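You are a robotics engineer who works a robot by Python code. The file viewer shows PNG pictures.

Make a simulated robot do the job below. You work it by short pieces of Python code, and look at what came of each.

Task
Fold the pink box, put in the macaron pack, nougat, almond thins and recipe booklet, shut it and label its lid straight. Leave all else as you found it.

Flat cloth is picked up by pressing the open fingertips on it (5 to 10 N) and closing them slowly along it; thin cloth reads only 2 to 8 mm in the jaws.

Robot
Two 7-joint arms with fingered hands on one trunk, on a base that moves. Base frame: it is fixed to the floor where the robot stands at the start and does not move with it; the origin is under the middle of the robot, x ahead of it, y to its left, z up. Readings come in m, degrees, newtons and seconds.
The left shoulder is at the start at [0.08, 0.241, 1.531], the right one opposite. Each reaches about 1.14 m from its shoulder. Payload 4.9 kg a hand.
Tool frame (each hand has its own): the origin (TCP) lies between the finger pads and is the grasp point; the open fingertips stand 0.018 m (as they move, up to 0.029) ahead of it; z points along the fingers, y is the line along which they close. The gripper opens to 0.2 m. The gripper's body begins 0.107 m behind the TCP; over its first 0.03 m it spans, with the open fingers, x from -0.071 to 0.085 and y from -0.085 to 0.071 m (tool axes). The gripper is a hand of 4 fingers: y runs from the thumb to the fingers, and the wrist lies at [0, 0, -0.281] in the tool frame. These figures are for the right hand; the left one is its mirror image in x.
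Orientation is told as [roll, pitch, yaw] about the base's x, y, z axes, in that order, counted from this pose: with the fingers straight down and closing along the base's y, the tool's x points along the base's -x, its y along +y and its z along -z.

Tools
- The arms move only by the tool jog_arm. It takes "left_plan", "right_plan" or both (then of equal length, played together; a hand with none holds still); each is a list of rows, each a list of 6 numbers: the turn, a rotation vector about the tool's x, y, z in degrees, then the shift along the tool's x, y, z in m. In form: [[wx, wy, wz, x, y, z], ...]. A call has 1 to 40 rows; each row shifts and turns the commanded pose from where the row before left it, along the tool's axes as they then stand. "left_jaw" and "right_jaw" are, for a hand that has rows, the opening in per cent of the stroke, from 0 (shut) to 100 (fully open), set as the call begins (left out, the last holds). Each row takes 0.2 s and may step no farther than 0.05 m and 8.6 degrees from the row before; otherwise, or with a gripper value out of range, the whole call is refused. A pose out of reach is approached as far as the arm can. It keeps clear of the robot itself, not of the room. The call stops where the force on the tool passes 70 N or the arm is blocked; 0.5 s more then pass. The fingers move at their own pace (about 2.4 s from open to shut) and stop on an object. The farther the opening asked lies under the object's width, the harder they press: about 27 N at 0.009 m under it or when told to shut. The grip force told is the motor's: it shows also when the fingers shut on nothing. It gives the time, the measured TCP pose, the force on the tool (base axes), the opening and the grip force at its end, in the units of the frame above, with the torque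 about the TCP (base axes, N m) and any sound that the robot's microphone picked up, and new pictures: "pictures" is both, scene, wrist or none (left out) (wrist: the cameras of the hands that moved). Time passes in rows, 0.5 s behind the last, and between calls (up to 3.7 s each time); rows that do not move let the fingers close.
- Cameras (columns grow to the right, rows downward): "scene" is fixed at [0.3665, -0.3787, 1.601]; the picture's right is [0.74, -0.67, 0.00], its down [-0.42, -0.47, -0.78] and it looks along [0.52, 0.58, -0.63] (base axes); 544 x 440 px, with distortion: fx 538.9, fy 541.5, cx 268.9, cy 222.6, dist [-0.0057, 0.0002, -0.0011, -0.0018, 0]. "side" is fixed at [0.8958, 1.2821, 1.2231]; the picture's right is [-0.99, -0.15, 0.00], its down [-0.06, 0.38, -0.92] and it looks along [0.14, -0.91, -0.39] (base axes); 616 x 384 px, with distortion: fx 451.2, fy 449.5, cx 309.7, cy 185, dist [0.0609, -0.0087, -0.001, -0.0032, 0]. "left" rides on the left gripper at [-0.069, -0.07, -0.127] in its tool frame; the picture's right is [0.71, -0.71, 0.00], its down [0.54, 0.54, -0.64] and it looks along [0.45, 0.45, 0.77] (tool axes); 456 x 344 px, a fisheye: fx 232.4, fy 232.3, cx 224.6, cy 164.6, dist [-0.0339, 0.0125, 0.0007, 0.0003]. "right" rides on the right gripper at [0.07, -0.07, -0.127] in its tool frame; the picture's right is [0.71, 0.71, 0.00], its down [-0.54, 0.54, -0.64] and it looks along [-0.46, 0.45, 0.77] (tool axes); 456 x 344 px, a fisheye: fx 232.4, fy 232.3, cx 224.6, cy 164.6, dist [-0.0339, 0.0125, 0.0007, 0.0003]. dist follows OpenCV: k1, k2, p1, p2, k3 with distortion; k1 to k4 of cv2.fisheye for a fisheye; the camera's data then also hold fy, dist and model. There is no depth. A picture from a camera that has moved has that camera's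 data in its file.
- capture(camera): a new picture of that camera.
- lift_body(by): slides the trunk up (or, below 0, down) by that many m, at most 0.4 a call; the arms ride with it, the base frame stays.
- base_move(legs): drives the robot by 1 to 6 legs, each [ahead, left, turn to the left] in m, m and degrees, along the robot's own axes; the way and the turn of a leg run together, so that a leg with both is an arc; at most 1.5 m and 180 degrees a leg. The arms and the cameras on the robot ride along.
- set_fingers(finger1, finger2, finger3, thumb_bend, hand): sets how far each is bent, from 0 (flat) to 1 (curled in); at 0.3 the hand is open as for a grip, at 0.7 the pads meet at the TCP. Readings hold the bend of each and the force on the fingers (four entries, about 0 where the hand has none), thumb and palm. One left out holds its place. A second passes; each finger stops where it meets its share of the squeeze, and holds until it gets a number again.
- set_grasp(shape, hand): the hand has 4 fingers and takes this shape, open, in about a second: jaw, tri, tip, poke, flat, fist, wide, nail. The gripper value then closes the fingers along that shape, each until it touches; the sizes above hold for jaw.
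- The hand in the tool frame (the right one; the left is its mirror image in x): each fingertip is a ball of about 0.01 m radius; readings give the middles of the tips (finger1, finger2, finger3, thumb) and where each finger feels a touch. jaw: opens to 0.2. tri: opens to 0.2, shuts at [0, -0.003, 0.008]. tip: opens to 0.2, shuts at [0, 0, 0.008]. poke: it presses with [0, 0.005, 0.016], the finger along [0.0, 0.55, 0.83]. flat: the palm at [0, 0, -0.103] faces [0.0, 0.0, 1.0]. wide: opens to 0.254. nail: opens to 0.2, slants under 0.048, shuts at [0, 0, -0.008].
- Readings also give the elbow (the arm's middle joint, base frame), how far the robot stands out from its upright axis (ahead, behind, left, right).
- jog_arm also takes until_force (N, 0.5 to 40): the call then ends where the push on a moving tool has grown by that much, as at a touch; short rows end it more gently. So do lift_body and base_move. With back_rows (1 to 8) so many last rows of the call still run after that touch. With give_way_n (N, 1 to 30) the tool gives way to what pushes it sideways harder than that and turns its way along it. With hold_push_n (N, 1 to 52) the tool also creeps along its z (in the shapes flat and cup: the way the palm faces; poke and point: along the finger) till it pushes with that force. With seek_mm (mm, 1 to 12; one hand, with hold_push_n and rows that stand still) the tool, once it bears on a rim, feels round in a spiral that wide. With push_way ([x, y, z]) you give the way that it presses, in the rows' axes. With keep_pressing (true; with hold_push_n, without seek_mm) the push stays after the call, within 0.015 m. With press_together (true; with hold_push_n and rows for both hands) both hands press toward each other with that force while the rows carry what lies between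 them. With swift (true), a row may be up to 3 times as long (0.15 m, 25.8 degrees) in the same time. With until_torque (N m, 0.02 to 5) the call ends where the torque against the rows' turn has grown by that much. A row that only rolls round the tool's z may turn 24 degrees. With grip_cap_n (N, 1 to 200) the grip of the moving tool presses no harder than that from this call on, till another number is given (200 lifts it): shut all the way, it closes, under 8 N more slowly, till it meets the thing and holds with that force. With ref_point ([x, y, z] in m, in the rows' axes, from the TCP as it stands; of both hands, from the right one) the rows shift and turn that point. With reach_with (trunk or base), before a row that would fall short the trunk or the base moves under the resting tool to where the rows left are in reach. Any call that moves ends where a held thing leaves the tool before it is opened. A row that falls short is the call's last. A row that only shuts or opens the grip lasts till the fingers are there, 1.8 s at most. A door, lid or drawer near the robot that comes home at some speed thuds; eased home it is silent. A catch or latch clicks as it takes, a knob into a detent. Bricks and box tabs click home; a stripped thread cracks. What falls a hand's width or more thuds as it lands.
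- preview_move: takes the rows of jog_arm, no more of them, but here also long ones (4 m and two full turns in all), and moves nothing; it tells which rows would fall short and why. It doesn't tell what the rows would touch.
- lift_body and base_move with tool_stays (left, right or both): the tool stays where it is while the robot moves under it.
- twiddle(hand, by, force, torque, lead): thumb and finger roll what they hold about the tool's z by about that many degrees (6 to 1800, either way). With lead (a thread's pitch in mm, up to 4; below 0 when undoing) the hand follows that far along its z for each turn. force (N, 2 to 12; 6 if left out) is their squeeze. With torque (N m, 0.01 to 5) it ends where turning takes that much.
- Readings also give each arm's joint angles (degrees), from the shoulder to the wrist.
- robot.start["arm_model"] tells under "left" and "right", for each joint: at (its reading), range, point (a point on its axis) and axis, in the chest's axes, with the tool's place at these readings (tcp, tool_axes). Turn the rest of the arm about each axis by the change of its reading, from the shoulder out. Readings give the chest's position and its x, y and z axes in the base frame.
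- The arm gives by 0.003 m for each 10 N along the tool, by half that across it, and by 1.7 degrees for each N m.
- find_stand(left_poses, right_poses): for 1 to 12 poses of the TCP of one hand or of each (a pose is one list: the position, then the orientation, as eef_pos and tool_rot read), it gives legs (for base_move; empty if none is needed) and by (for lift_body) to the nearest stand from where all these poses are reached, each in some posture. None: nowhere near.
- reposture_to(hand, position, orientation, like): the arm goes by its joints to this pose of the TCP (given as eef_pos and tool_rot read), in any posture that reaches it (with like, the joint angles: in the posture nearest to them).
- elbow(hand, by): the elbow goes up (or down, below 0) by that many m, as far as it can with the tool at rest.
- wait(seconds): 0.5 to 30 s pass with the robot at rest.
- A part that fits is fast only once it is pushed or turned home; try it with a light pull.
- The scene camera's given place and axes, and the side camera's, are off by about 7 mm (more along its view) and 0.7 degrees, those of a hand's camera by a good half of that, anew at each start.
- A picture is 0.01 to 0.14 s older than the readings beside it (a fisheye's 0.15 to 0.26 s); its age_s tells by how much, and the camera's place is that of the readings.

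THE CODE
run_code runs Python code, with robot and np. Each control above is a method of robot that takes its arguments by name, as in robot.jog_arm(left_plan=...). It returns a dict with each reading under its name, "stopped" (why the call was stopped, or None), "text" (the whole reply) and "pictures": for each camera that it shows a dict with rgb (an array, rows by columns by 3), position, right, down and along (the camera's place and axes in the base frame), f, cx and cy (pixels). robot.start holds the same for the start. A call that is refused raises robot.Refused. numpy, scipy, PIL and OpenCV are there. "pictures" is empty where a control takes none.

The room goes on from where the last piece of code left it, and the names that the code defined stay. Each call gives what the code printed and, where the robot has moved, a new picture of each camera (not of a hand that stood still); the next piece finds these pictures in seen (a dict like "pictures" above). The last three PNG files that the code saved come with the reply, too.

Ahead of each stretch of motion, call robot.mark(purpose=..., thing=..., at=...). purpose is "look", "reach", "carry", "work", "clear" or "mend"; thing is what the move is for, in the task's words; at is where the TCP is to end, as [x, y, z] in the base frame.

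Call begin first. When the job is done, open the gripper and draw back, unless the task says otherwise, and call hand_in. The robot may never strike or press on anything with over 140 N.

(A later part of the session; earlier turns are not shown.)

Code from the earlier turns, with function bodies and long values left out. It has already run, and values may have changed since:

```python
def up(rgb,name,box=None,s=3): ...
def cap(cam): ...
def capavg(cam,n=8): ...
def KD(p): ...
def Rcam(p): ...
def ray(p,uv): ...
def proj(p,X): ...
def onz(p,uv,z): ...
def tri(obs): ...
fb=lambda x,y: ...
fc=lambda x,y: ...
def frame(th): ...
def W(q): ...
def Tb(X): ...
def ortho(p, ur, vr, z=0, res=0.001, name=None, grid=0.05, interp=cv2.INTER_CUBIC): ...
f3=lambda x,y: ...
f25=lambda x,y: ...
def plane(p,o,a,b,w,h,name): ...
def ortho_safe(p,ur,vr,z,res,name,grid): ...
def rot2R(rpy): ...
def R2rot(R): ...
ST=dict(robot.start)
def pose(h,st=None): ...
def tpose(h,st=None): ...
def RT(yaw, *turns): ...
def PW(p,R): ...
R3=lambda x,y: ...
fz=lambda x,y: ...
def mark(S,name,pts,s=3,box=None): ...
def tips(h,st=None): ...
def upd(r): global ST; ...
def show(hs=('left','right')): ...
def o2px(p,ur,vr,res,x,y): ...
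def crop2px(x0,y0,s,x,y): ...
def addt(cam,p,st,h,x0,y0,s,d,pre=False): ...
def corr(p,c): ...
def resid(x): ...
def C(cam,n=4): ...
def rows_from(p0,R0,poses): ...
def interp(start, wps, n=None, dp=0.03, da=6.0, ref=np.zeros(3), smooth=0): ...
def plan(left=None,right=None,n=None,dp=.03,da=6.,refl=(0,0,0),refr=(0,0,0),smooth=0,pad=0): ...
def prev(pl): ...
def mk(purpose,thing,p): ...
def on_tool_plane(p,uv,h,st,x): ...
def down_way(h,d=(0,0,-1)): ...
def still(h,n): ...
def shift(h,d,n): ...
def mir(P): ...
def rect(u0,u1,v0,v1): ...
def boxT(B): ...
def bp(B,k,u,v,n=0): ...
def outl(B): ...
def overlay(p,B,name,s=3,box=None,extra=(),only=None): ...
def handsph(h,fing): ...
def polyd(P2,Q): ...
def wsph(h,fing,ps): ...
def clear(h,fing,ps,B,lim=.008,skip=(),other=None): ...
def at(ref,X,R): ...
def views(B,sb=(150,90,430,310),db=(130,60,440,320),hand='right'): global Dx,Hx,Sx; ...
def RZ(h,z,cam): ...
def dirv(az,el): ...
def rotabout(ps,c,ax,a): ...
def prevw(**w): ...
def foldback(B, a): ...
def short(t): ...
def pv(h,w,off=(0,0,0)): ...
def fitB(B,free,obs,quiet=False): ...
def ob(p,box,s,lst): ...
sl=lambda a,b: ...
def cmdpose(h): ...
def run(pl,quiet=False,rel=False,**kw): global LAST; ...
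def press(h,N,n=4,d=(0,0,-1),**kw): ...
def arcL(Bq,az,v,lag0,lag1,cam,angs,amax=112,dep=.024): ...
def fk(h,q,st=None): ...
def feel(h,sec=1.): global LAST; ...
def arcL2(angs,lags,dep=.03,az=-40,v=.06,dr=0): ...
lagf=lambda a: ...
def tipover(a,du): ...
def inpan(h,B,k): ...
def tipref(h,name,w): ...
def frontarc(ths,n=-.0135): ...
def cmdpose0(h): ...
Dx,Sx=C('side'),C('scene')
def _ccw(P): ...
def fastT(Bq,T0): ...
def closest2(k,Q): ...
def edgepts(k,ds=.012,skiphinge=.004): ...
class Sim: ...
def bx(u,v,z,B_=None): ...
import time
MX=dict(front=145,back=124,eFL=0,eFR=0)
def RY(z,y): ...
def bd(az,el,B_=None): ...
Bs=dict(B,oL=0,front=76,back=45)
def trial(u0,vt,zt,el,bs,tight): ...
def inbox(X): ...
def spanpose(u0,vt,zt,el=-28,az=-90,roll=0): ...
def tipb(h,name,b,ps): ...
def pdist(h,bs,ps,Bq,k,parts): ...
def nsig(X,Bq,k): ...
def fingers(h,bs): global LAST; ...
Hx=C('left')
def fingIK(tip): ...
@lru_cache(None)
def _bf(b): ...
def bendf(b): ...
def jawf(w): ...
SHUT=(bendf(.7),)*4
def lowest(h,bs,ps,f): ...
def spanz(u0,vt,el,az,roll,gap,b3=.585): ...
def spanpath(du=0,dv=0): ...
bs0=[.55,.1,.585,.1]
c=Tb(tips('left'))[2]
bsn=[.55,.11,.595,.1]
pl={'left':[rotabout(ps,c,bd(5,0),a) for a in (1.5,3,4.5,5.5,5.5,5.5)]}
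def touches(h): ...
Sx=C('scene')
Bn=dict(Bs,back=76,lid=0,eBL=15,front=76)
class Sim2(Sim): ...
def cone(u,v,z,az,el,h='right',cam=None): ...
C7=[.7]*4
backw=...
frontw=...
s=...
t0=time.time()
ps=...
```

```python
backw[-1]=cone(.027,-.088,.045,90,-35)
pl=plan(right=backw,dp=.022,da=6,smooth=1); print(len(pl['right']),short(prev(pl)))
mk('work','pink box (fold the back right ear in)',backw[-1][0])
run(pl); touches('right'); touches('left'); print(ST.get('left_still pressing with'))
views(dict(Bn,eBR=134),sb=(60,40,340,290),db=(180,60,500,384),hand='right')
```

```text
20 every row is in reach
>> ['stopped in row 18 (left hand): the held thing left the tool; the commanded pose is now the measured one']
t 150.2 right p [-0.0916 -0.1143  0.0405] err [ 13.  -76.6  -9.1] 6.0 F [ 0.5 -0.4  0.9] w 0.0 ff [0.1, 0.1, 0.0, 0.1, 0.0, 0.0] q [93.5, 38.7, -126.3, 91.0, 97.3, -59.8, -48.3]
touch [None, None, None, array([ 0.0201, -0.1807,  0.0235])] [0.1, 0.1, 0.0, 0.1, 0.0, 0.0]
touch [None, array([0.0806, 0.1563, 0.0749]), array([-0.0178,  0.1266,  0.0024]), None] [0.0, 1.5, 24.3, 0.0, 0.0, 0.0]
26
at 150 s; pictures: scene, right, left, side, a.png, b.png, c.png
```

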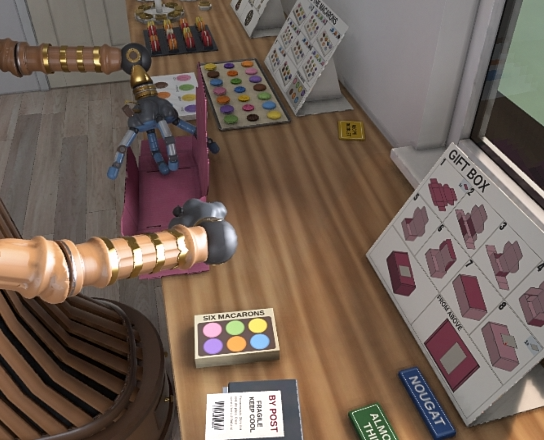

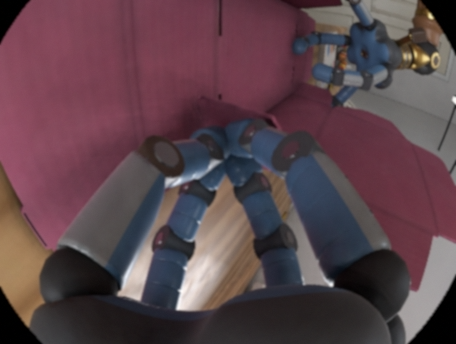

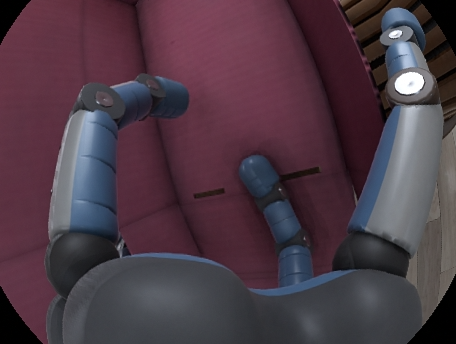

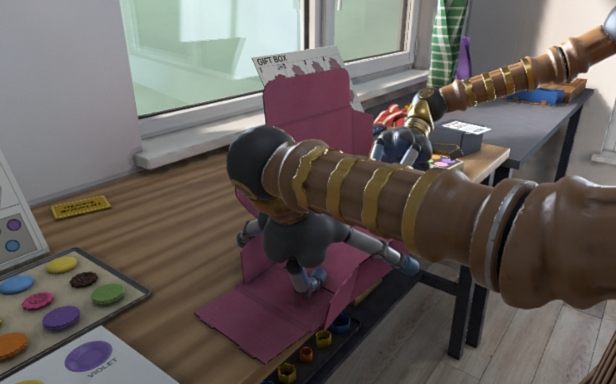

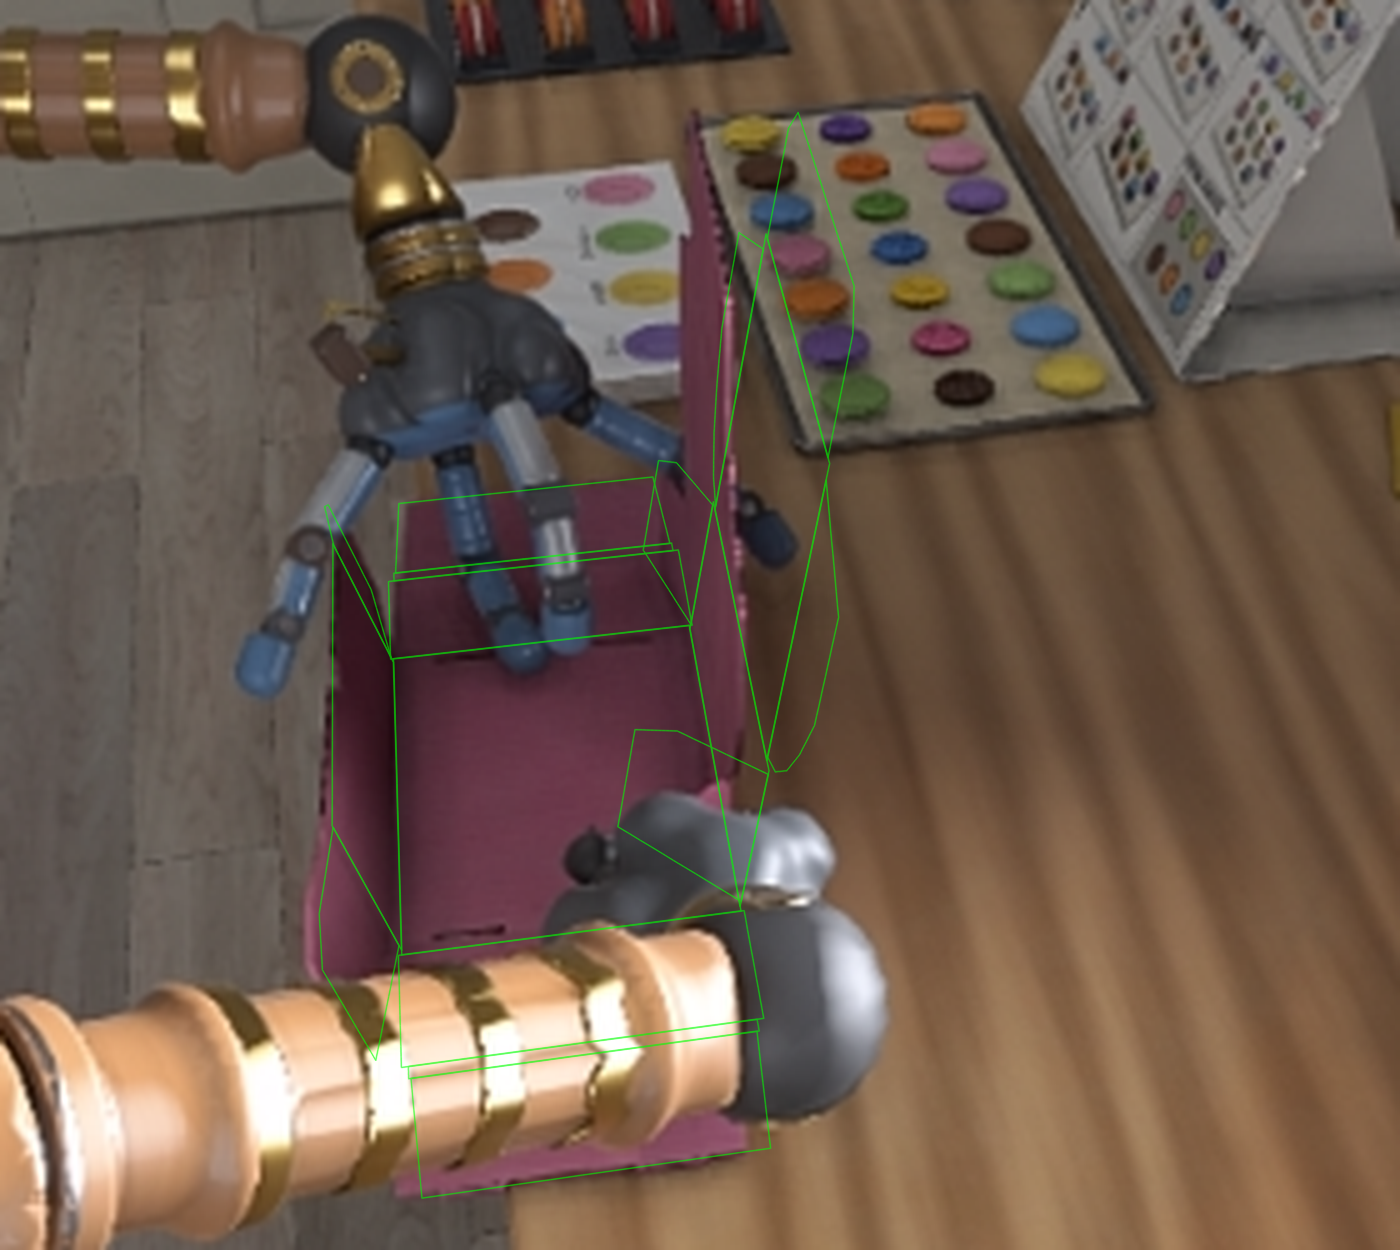

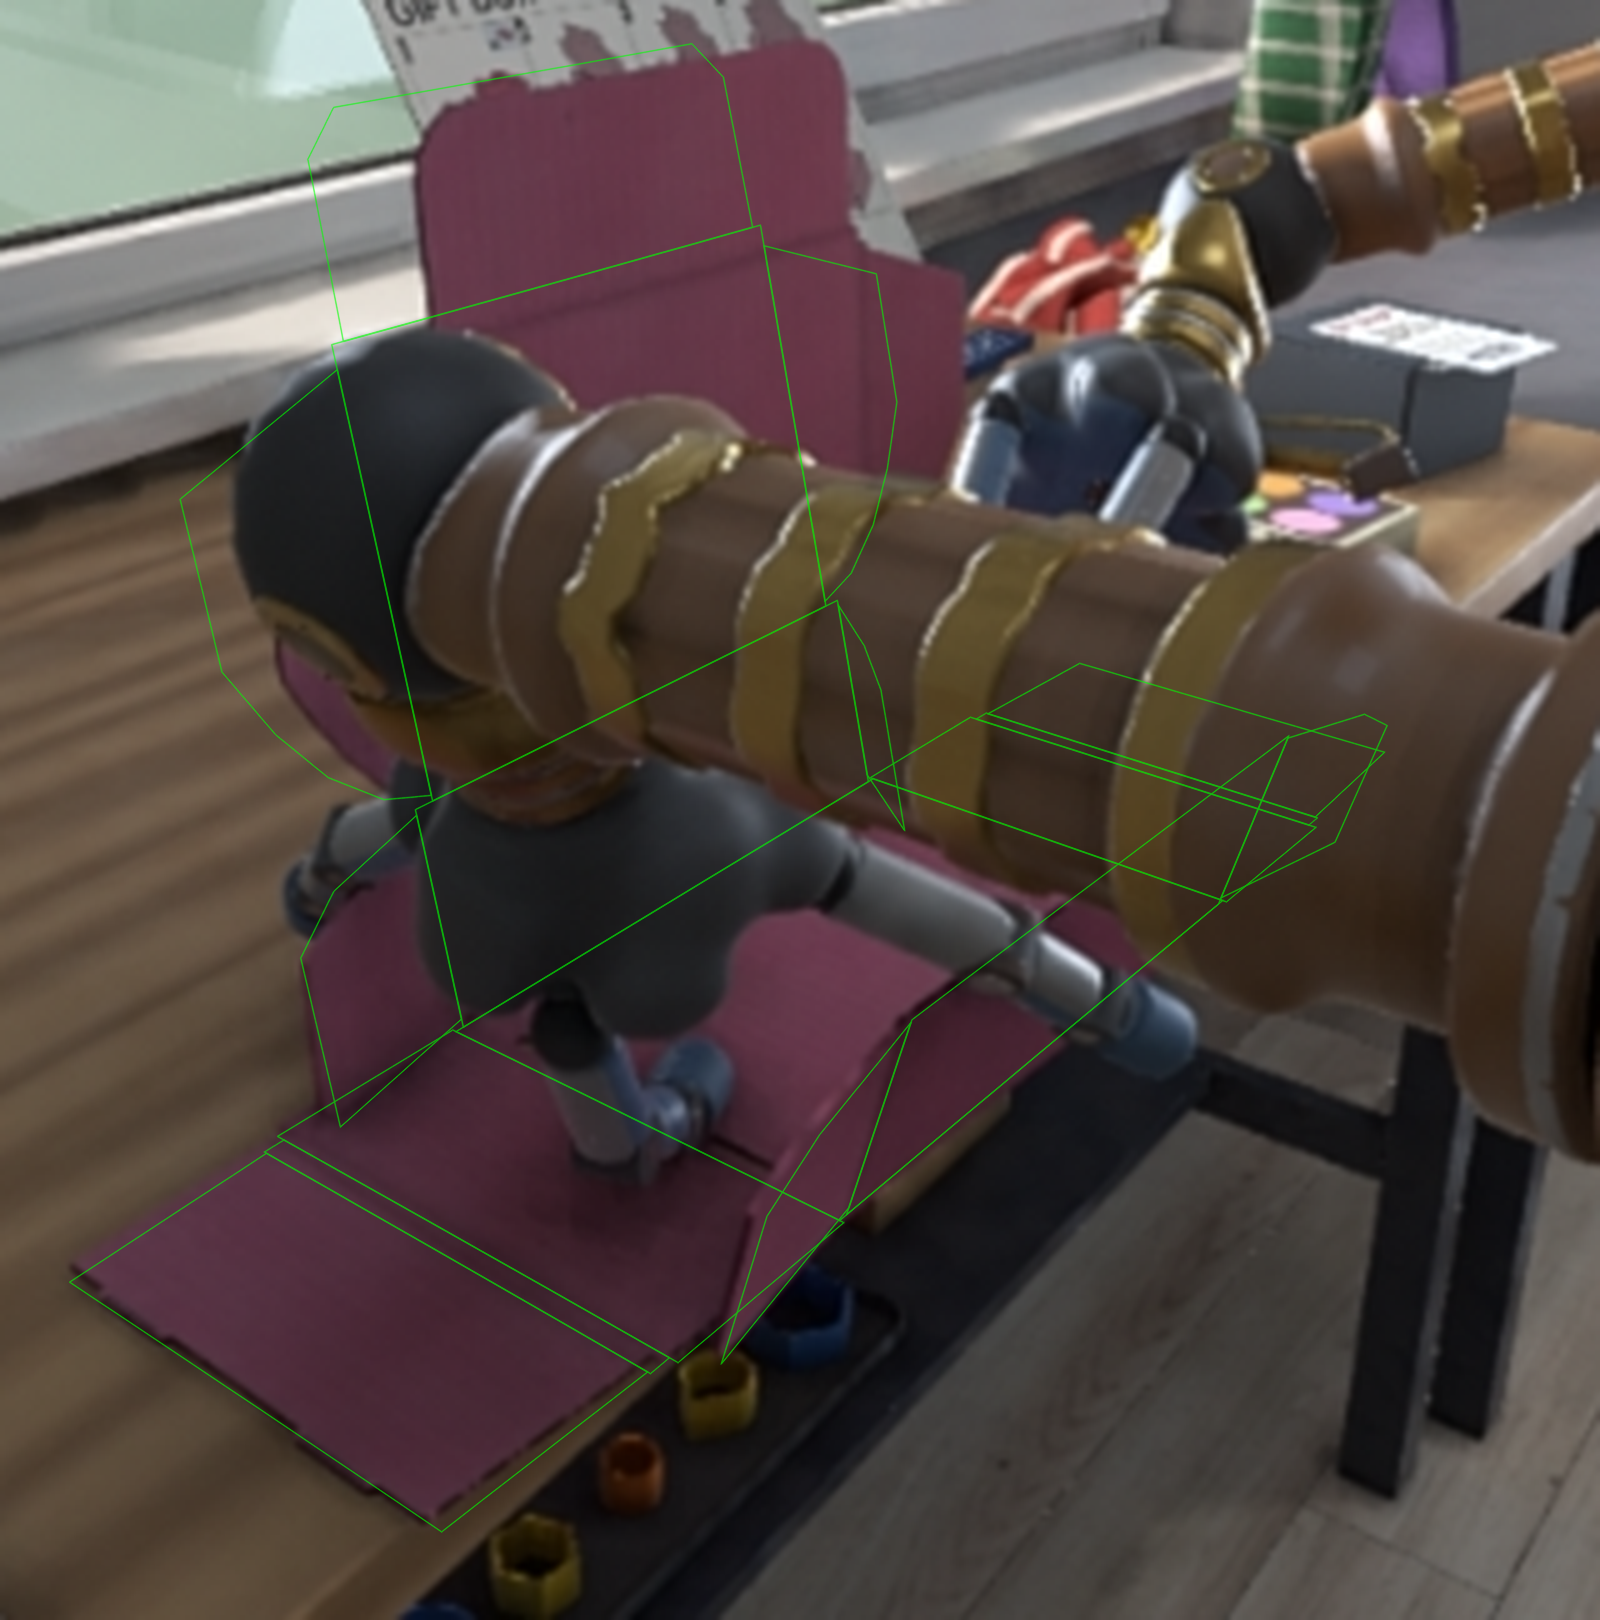

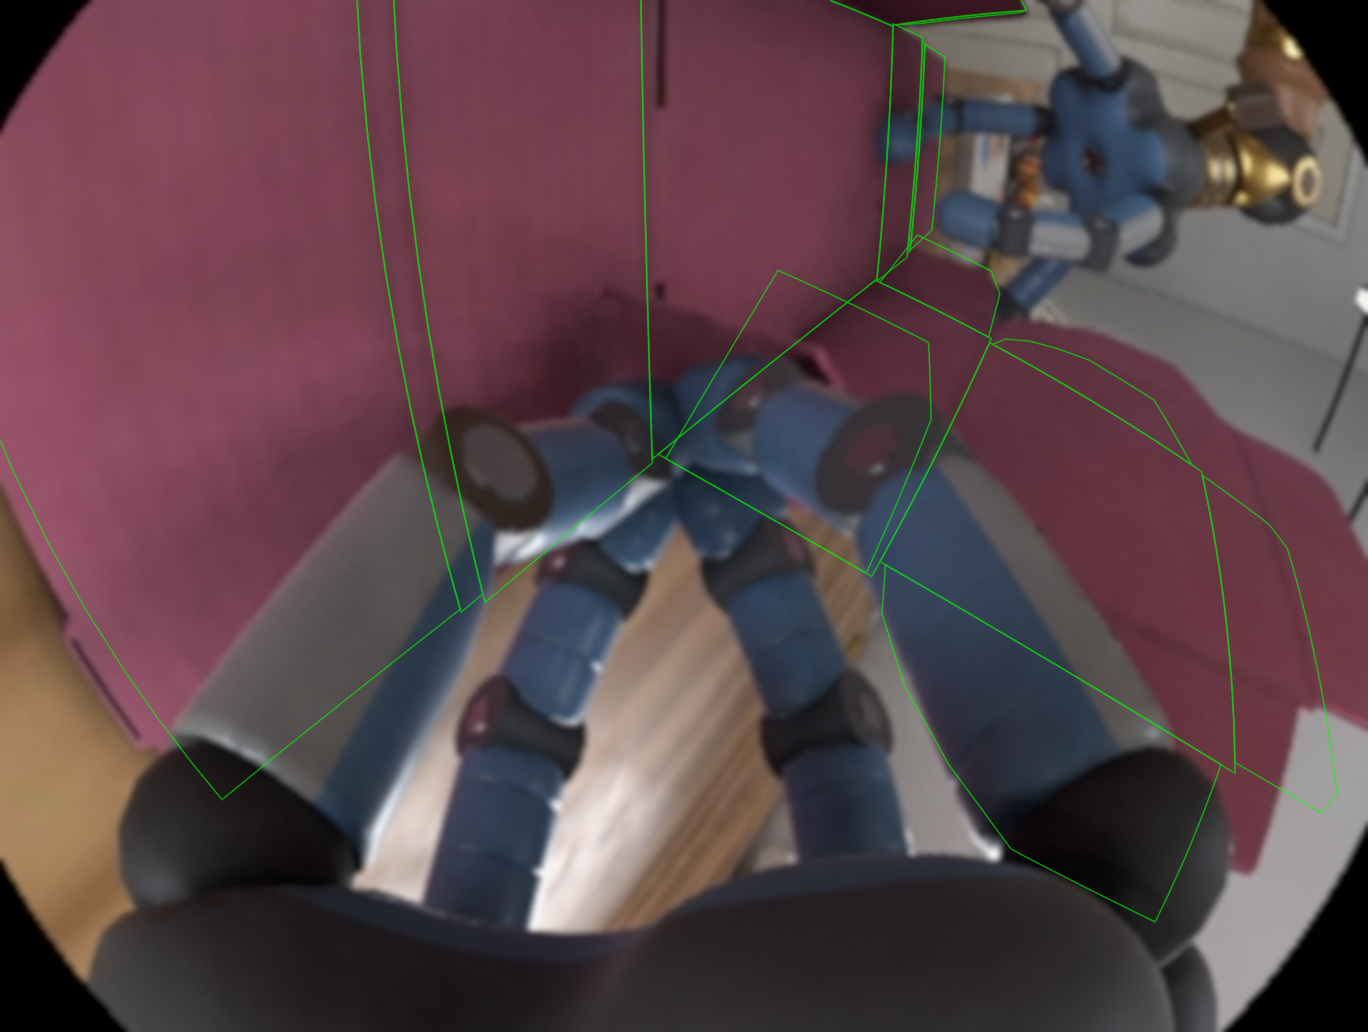

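```python
sb=(60,40,340,290); db=(180,60,500,384)
obs=ob(Sx,sb,5,[((469,933),('base',-.042,-.116,.001)),((398,1194),('iR',-.073,-.284,0)),((747,1147),('iR',.073,-.284,0)),((405,503),('iL',-.073,.284,0)),((682,237),('wL',.279,.182,0))])
obs+=ob(Dx,db,5,[((70,1268),('iL',.073,.284,0)),((432,1518),('iL',-.073,.284,0)),((964,275),('wR',.279,-.182,0)),((858,238),('lid',.311,-.112,0))])
obs+=ob(Hx,(0,0),3,[((605,292),('eBR',.0815,-.195,0))])
Bn=fitB(dict(Bn,eBR=55,back=87),['u','v','yaw','back','lid','eBR'],obs)
overlay(Sx,Bn,'a.png',5,sb); overlay(Hx,Bn,'c.png',3); overlay(C('left'),Bn,'b.png',3)
```

```text
{'u': -0.1305, 'v': 0.0565, 'yaw': -3.8, 'back': 79.4, 'lid': 9.4, 'eBR': 58.2} px [0.3 1.3 1.9 0.2 1.  0.3 1.3 0.5 2.6 0.3]
at 150 s; pictures: a.png, c.png, b.png
```

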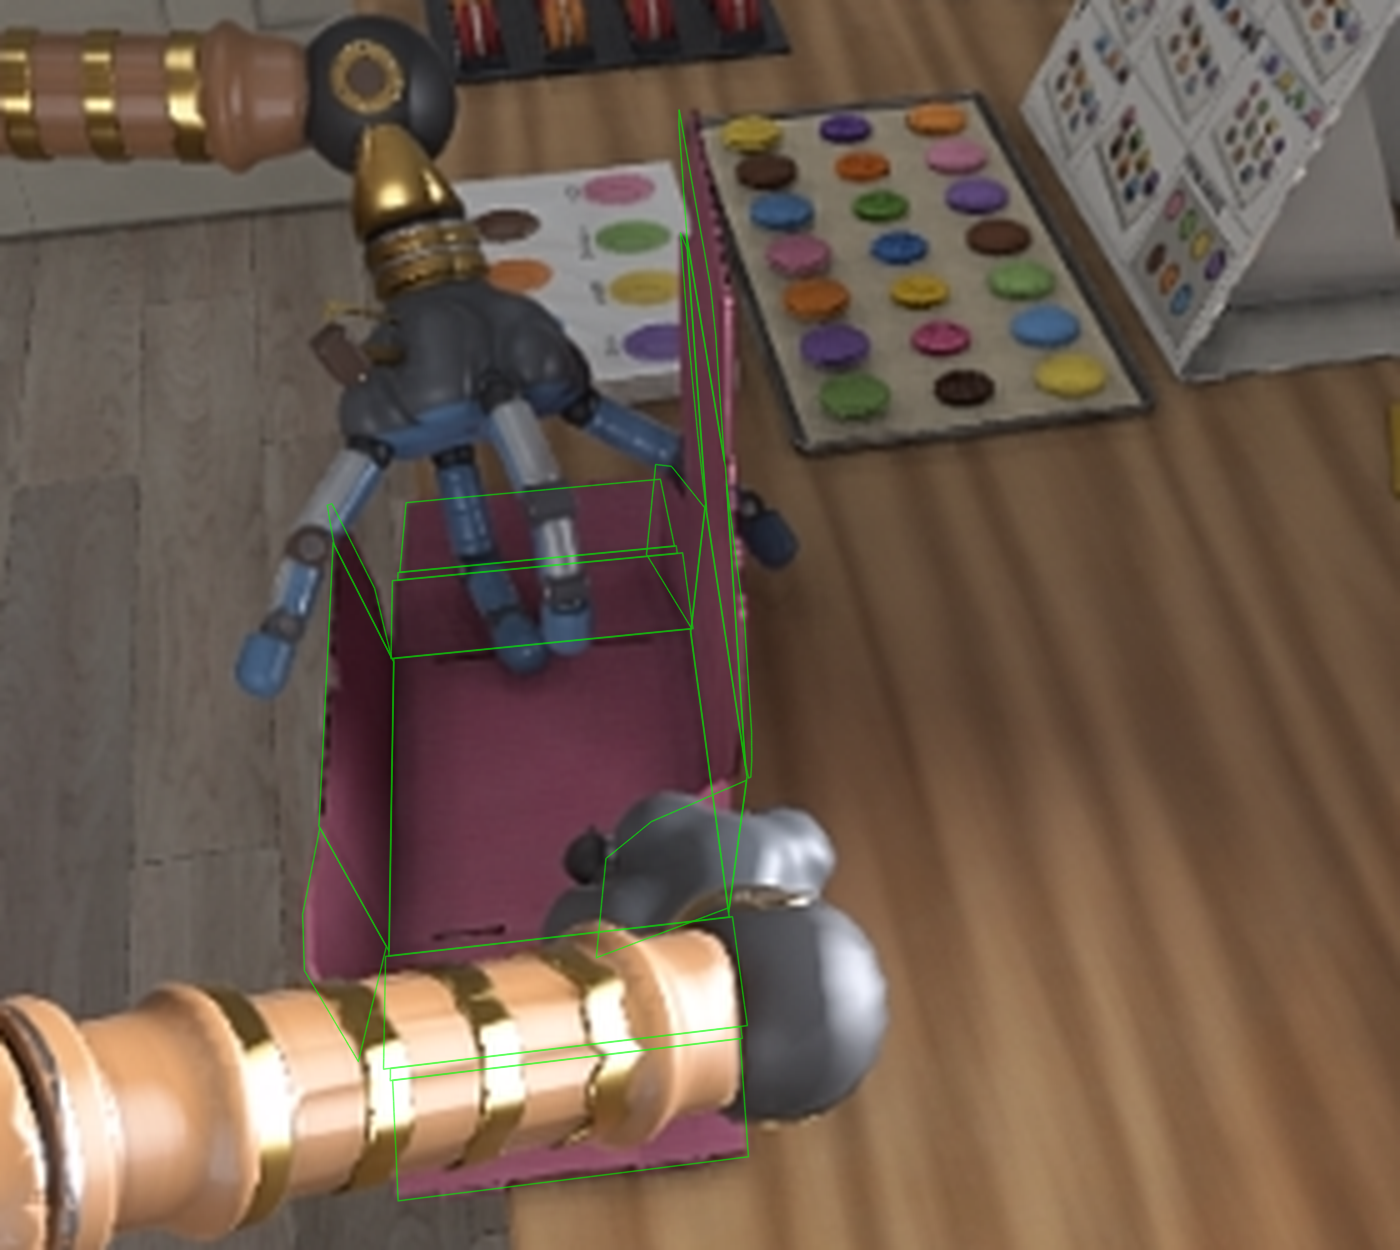

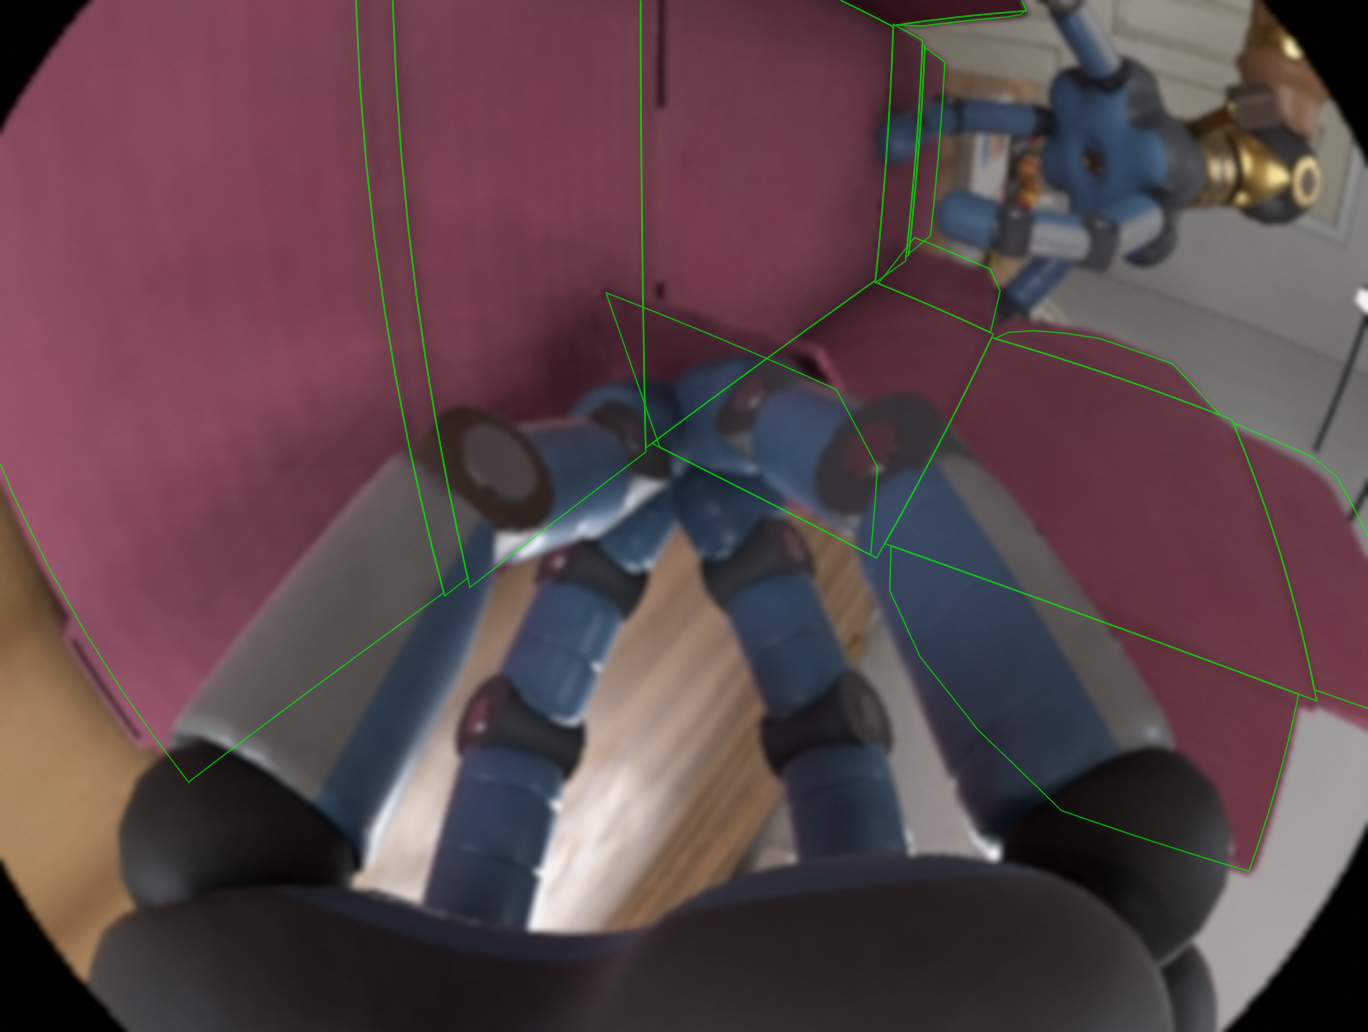

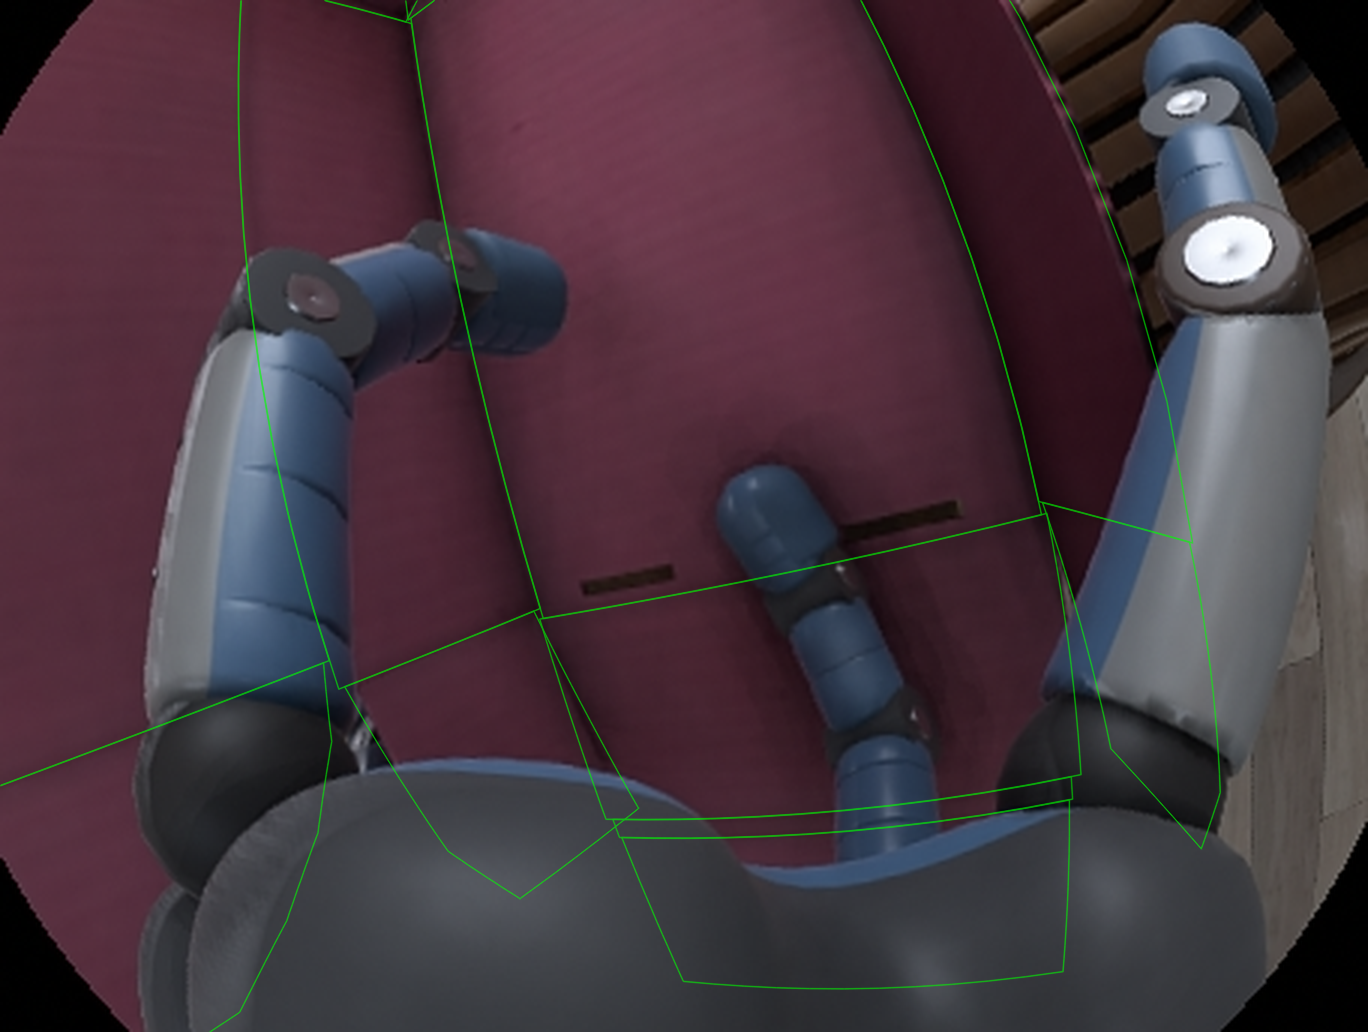

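```python
Bn=dict(Bn,back=85,lid=1); B=dict(Bn); T0=boxT(B)['base']
backw=[cone(.035,-.155,.04,95,-31),cone(.022,-.13,.042,94,-32),cone(.021,-.105,.045,92,-34),cone(.027,-.088,.045,90,-35)]
pl=plan(right=backw,dp=.016,da=6,smooth=1)
run(pl,rel=True); touches('left')
Hx=C('right'); overlay(Hx,dict(Bn,eBR=134,back=78),'c.png',3); overlay(C('scene'),dict(Bn,eBR=134,back=78),'a.png',5,sb)
```

```text
t 152.6 right p [-0.1107 -0.0384  0.0474] err [-0.9  1.3 -2.2] 0.3 F [-0.4 -1.2 -0.1] w 0.0 ff [0.0, 0.9, 0.0, 0.0, 0.1, 0.0] q [90.1, 42.3, -136.8, 101.5, 87.6, -39.7, -33.6]
touch [None, array([0.0802, 0.1609, 0.0739]), array([-0.0169,  0.1284,  0.0022]), None] [0.0, 2.1, 23.1, 0.1, 0.1, 0.1]
at 153 s; pictures: scene, right, side, c.png, a.png
```

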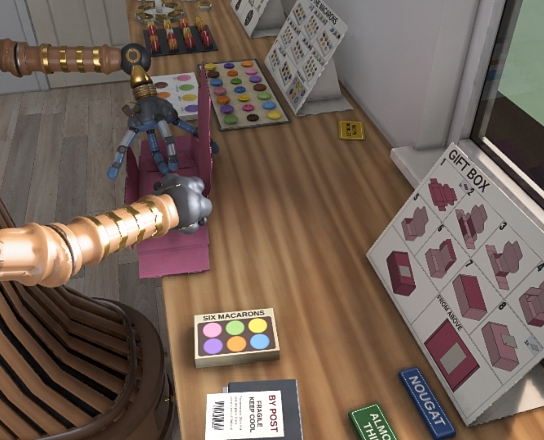

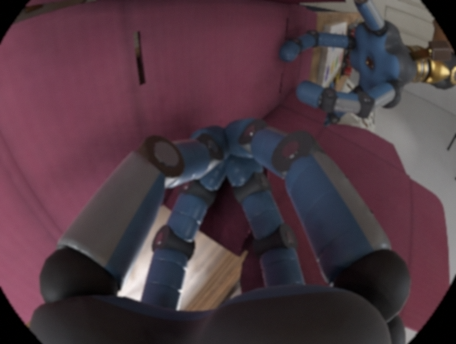

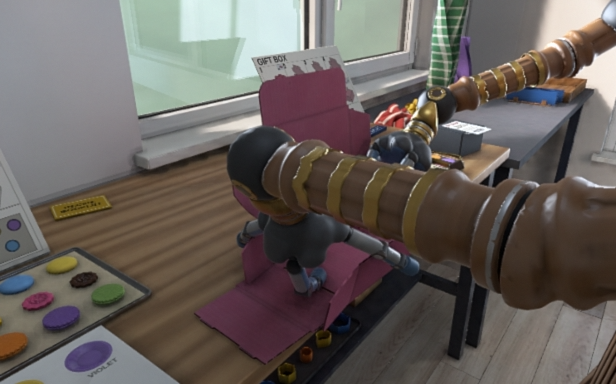

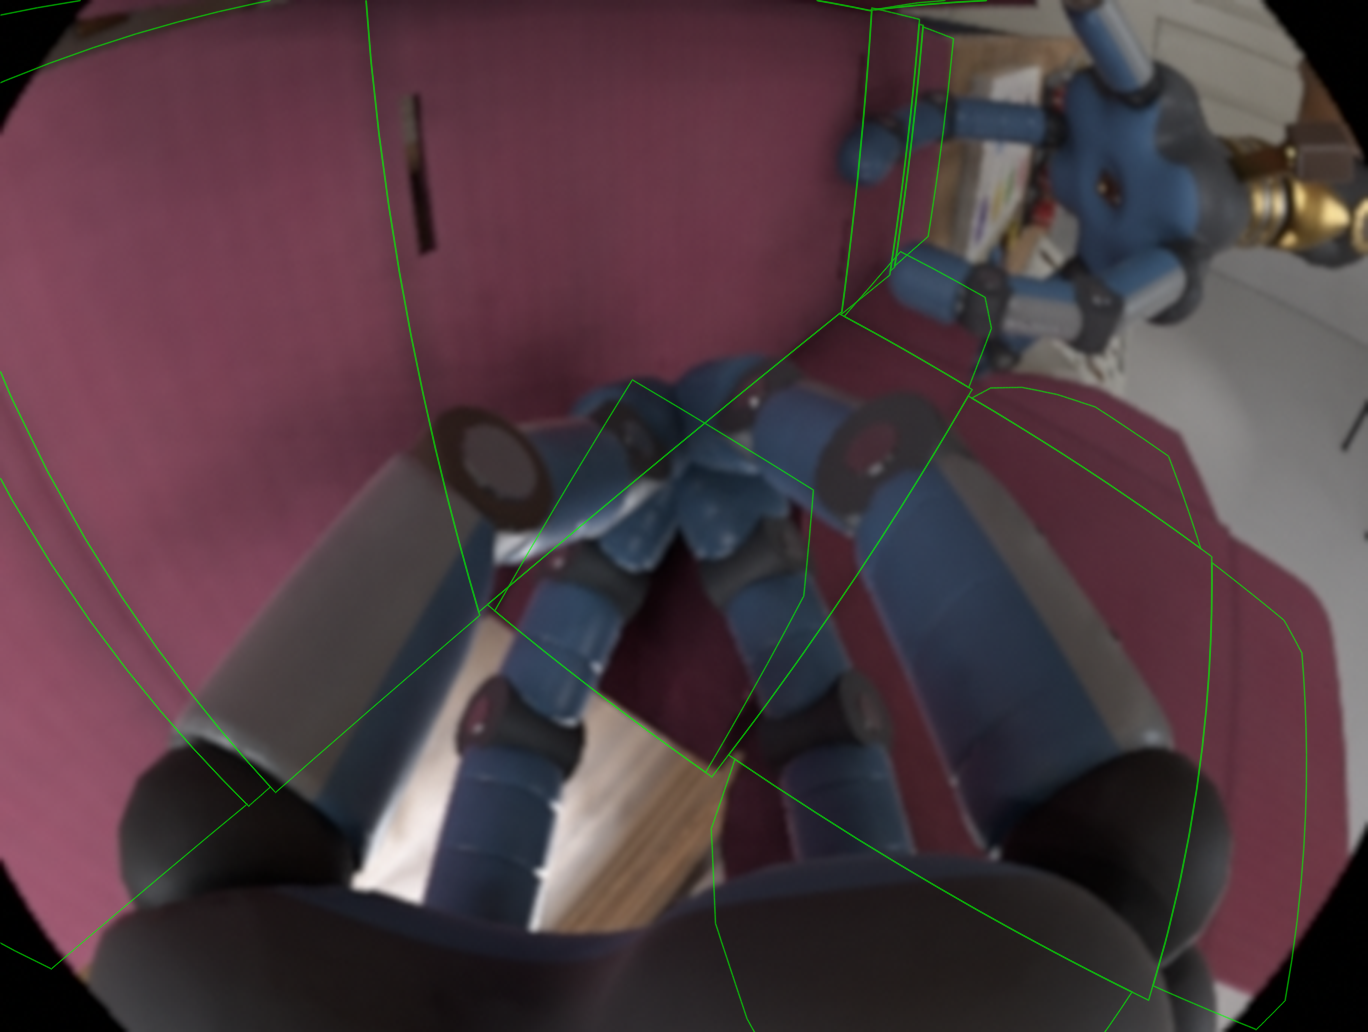

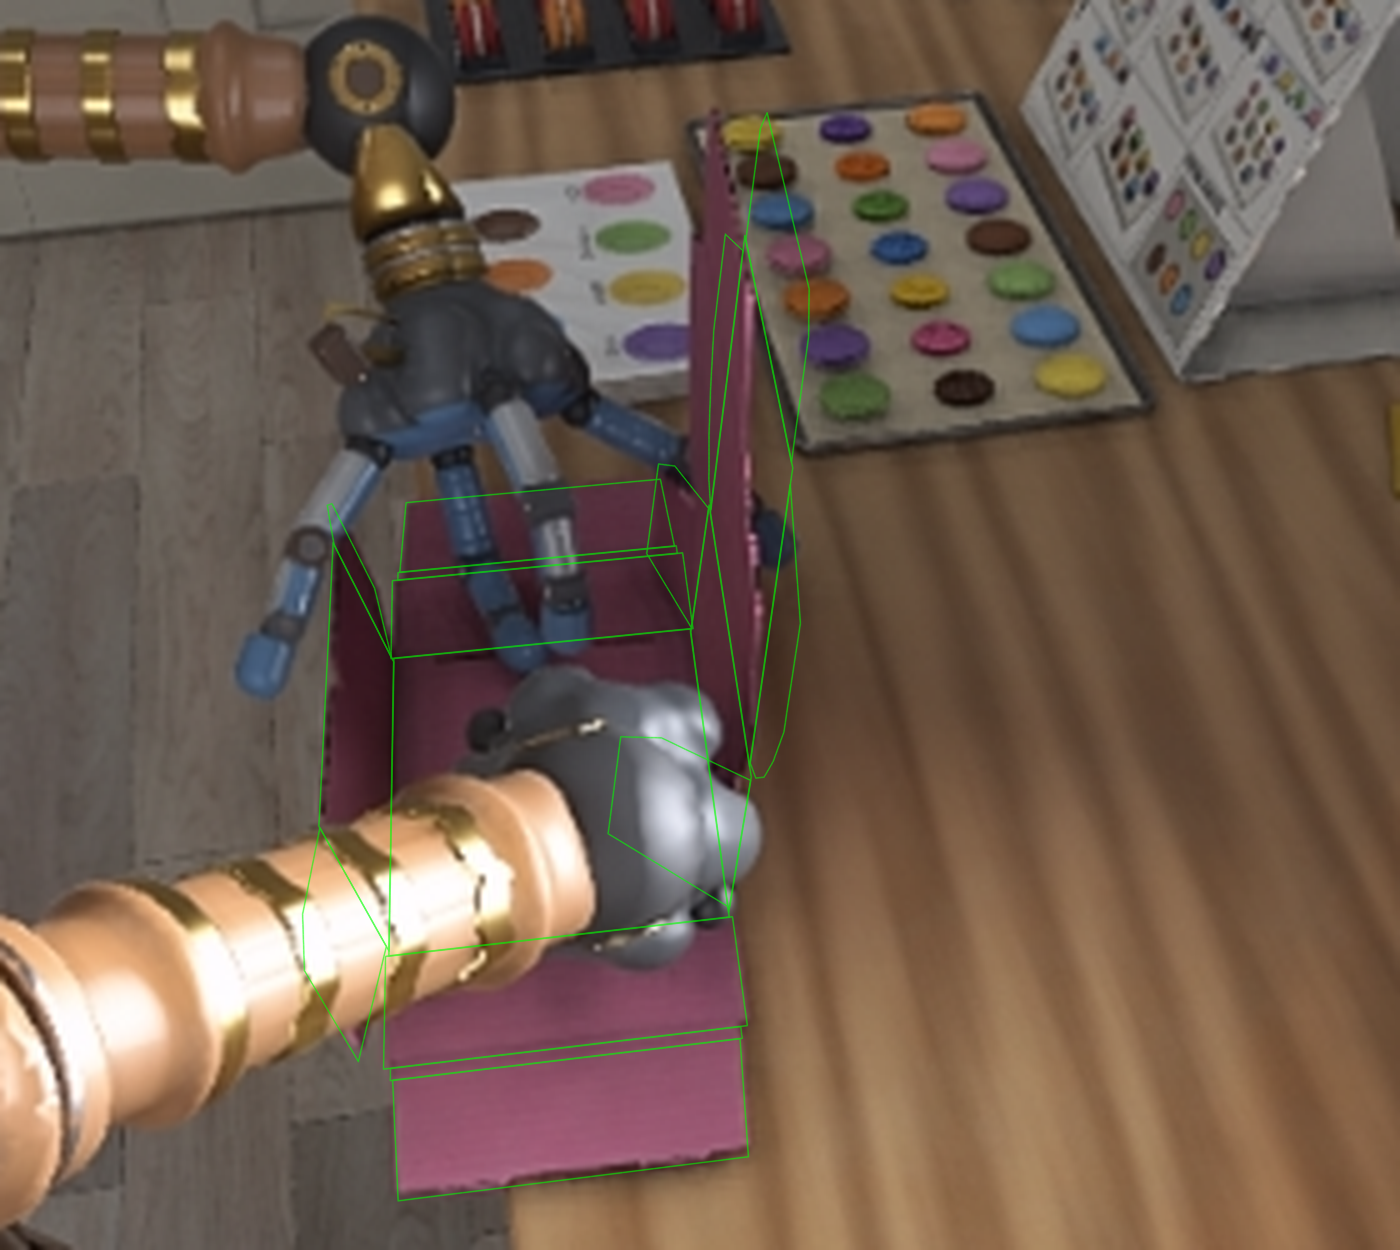

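```python
frontw=[cone(.012,-.12,.048,90,-36),cone(-.012,-.18,.045,87,-34),cone(-.06,-.222,.04,82,-32),cone(-.11,-.224,.034,76,-30),cone(-.128,-.19,.03,74,-30),
       cone(-.095,-.178,.03,74,-30),cone(-.065,-.178,.031,75,-31),cone(-.04,-.163,.034,77,-33),cone(-.027,-.135,.039,79,-36),cone(-.025,-.105,.042,80,-39),cone(-.031,-.085,.043,80,-42)]
pl=plan(right=frontw,dp=.02,da=6,smooth=1); print(len(pl['right']),short(prev(pl)))
mk('work','pink box (fold the front right ear in)',frontw[-1][0])
run(pl,rel=True); touches('left')
Bn=dict(Bn,back=82,lid=2,eBR=70)
Hx=C('right'); overlay(Hx,dict(Bn,eFR=134,front=68),'c.png',3); Sx=C('scene'); overlay(Sx,dict(Bn,eFR=134,front=68),'a.png',5,sb)
```

```text
22 right hand would fall short: row 8, 9, 10, 11, 12, 13 (row 8: joint 1, 3 at its end (1 is at the shoulder); short by 0.018 m and 1.0 degrees; another posture of the arm reaches the last pose; with reach_with the robot looks for a place from which the rows are 
>> ['right hand out of reach, approached as far as the arm can: row 8 (row 8: joint 1, 3 at its end (1 is at the shoulder); short by 0.017 m and 1.0 degrees)']
t 155.2 right p [-0.1842 -0.1533  0.0478] err [ -15.7 -121.3   -0.6] 9.4 F [-0.6 -0.6 -0.3] w 0.0 ff [0.0, 0.1, 0.0, 0.0, 0.1, 0.0] q [106.5, 53.1, -146.7, 104.8, 103.0, -37.9, -54.7]
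touch [None, array([0.0794, 0.1602, 0.0741]), array([-0.017 ,  0.1274,  0.0027]), None] [0.0, 2.0, 24.6, 0.0, 0.0, 0.0]
at 155 s; pictures: scene, right, side, c.png, a.png
```

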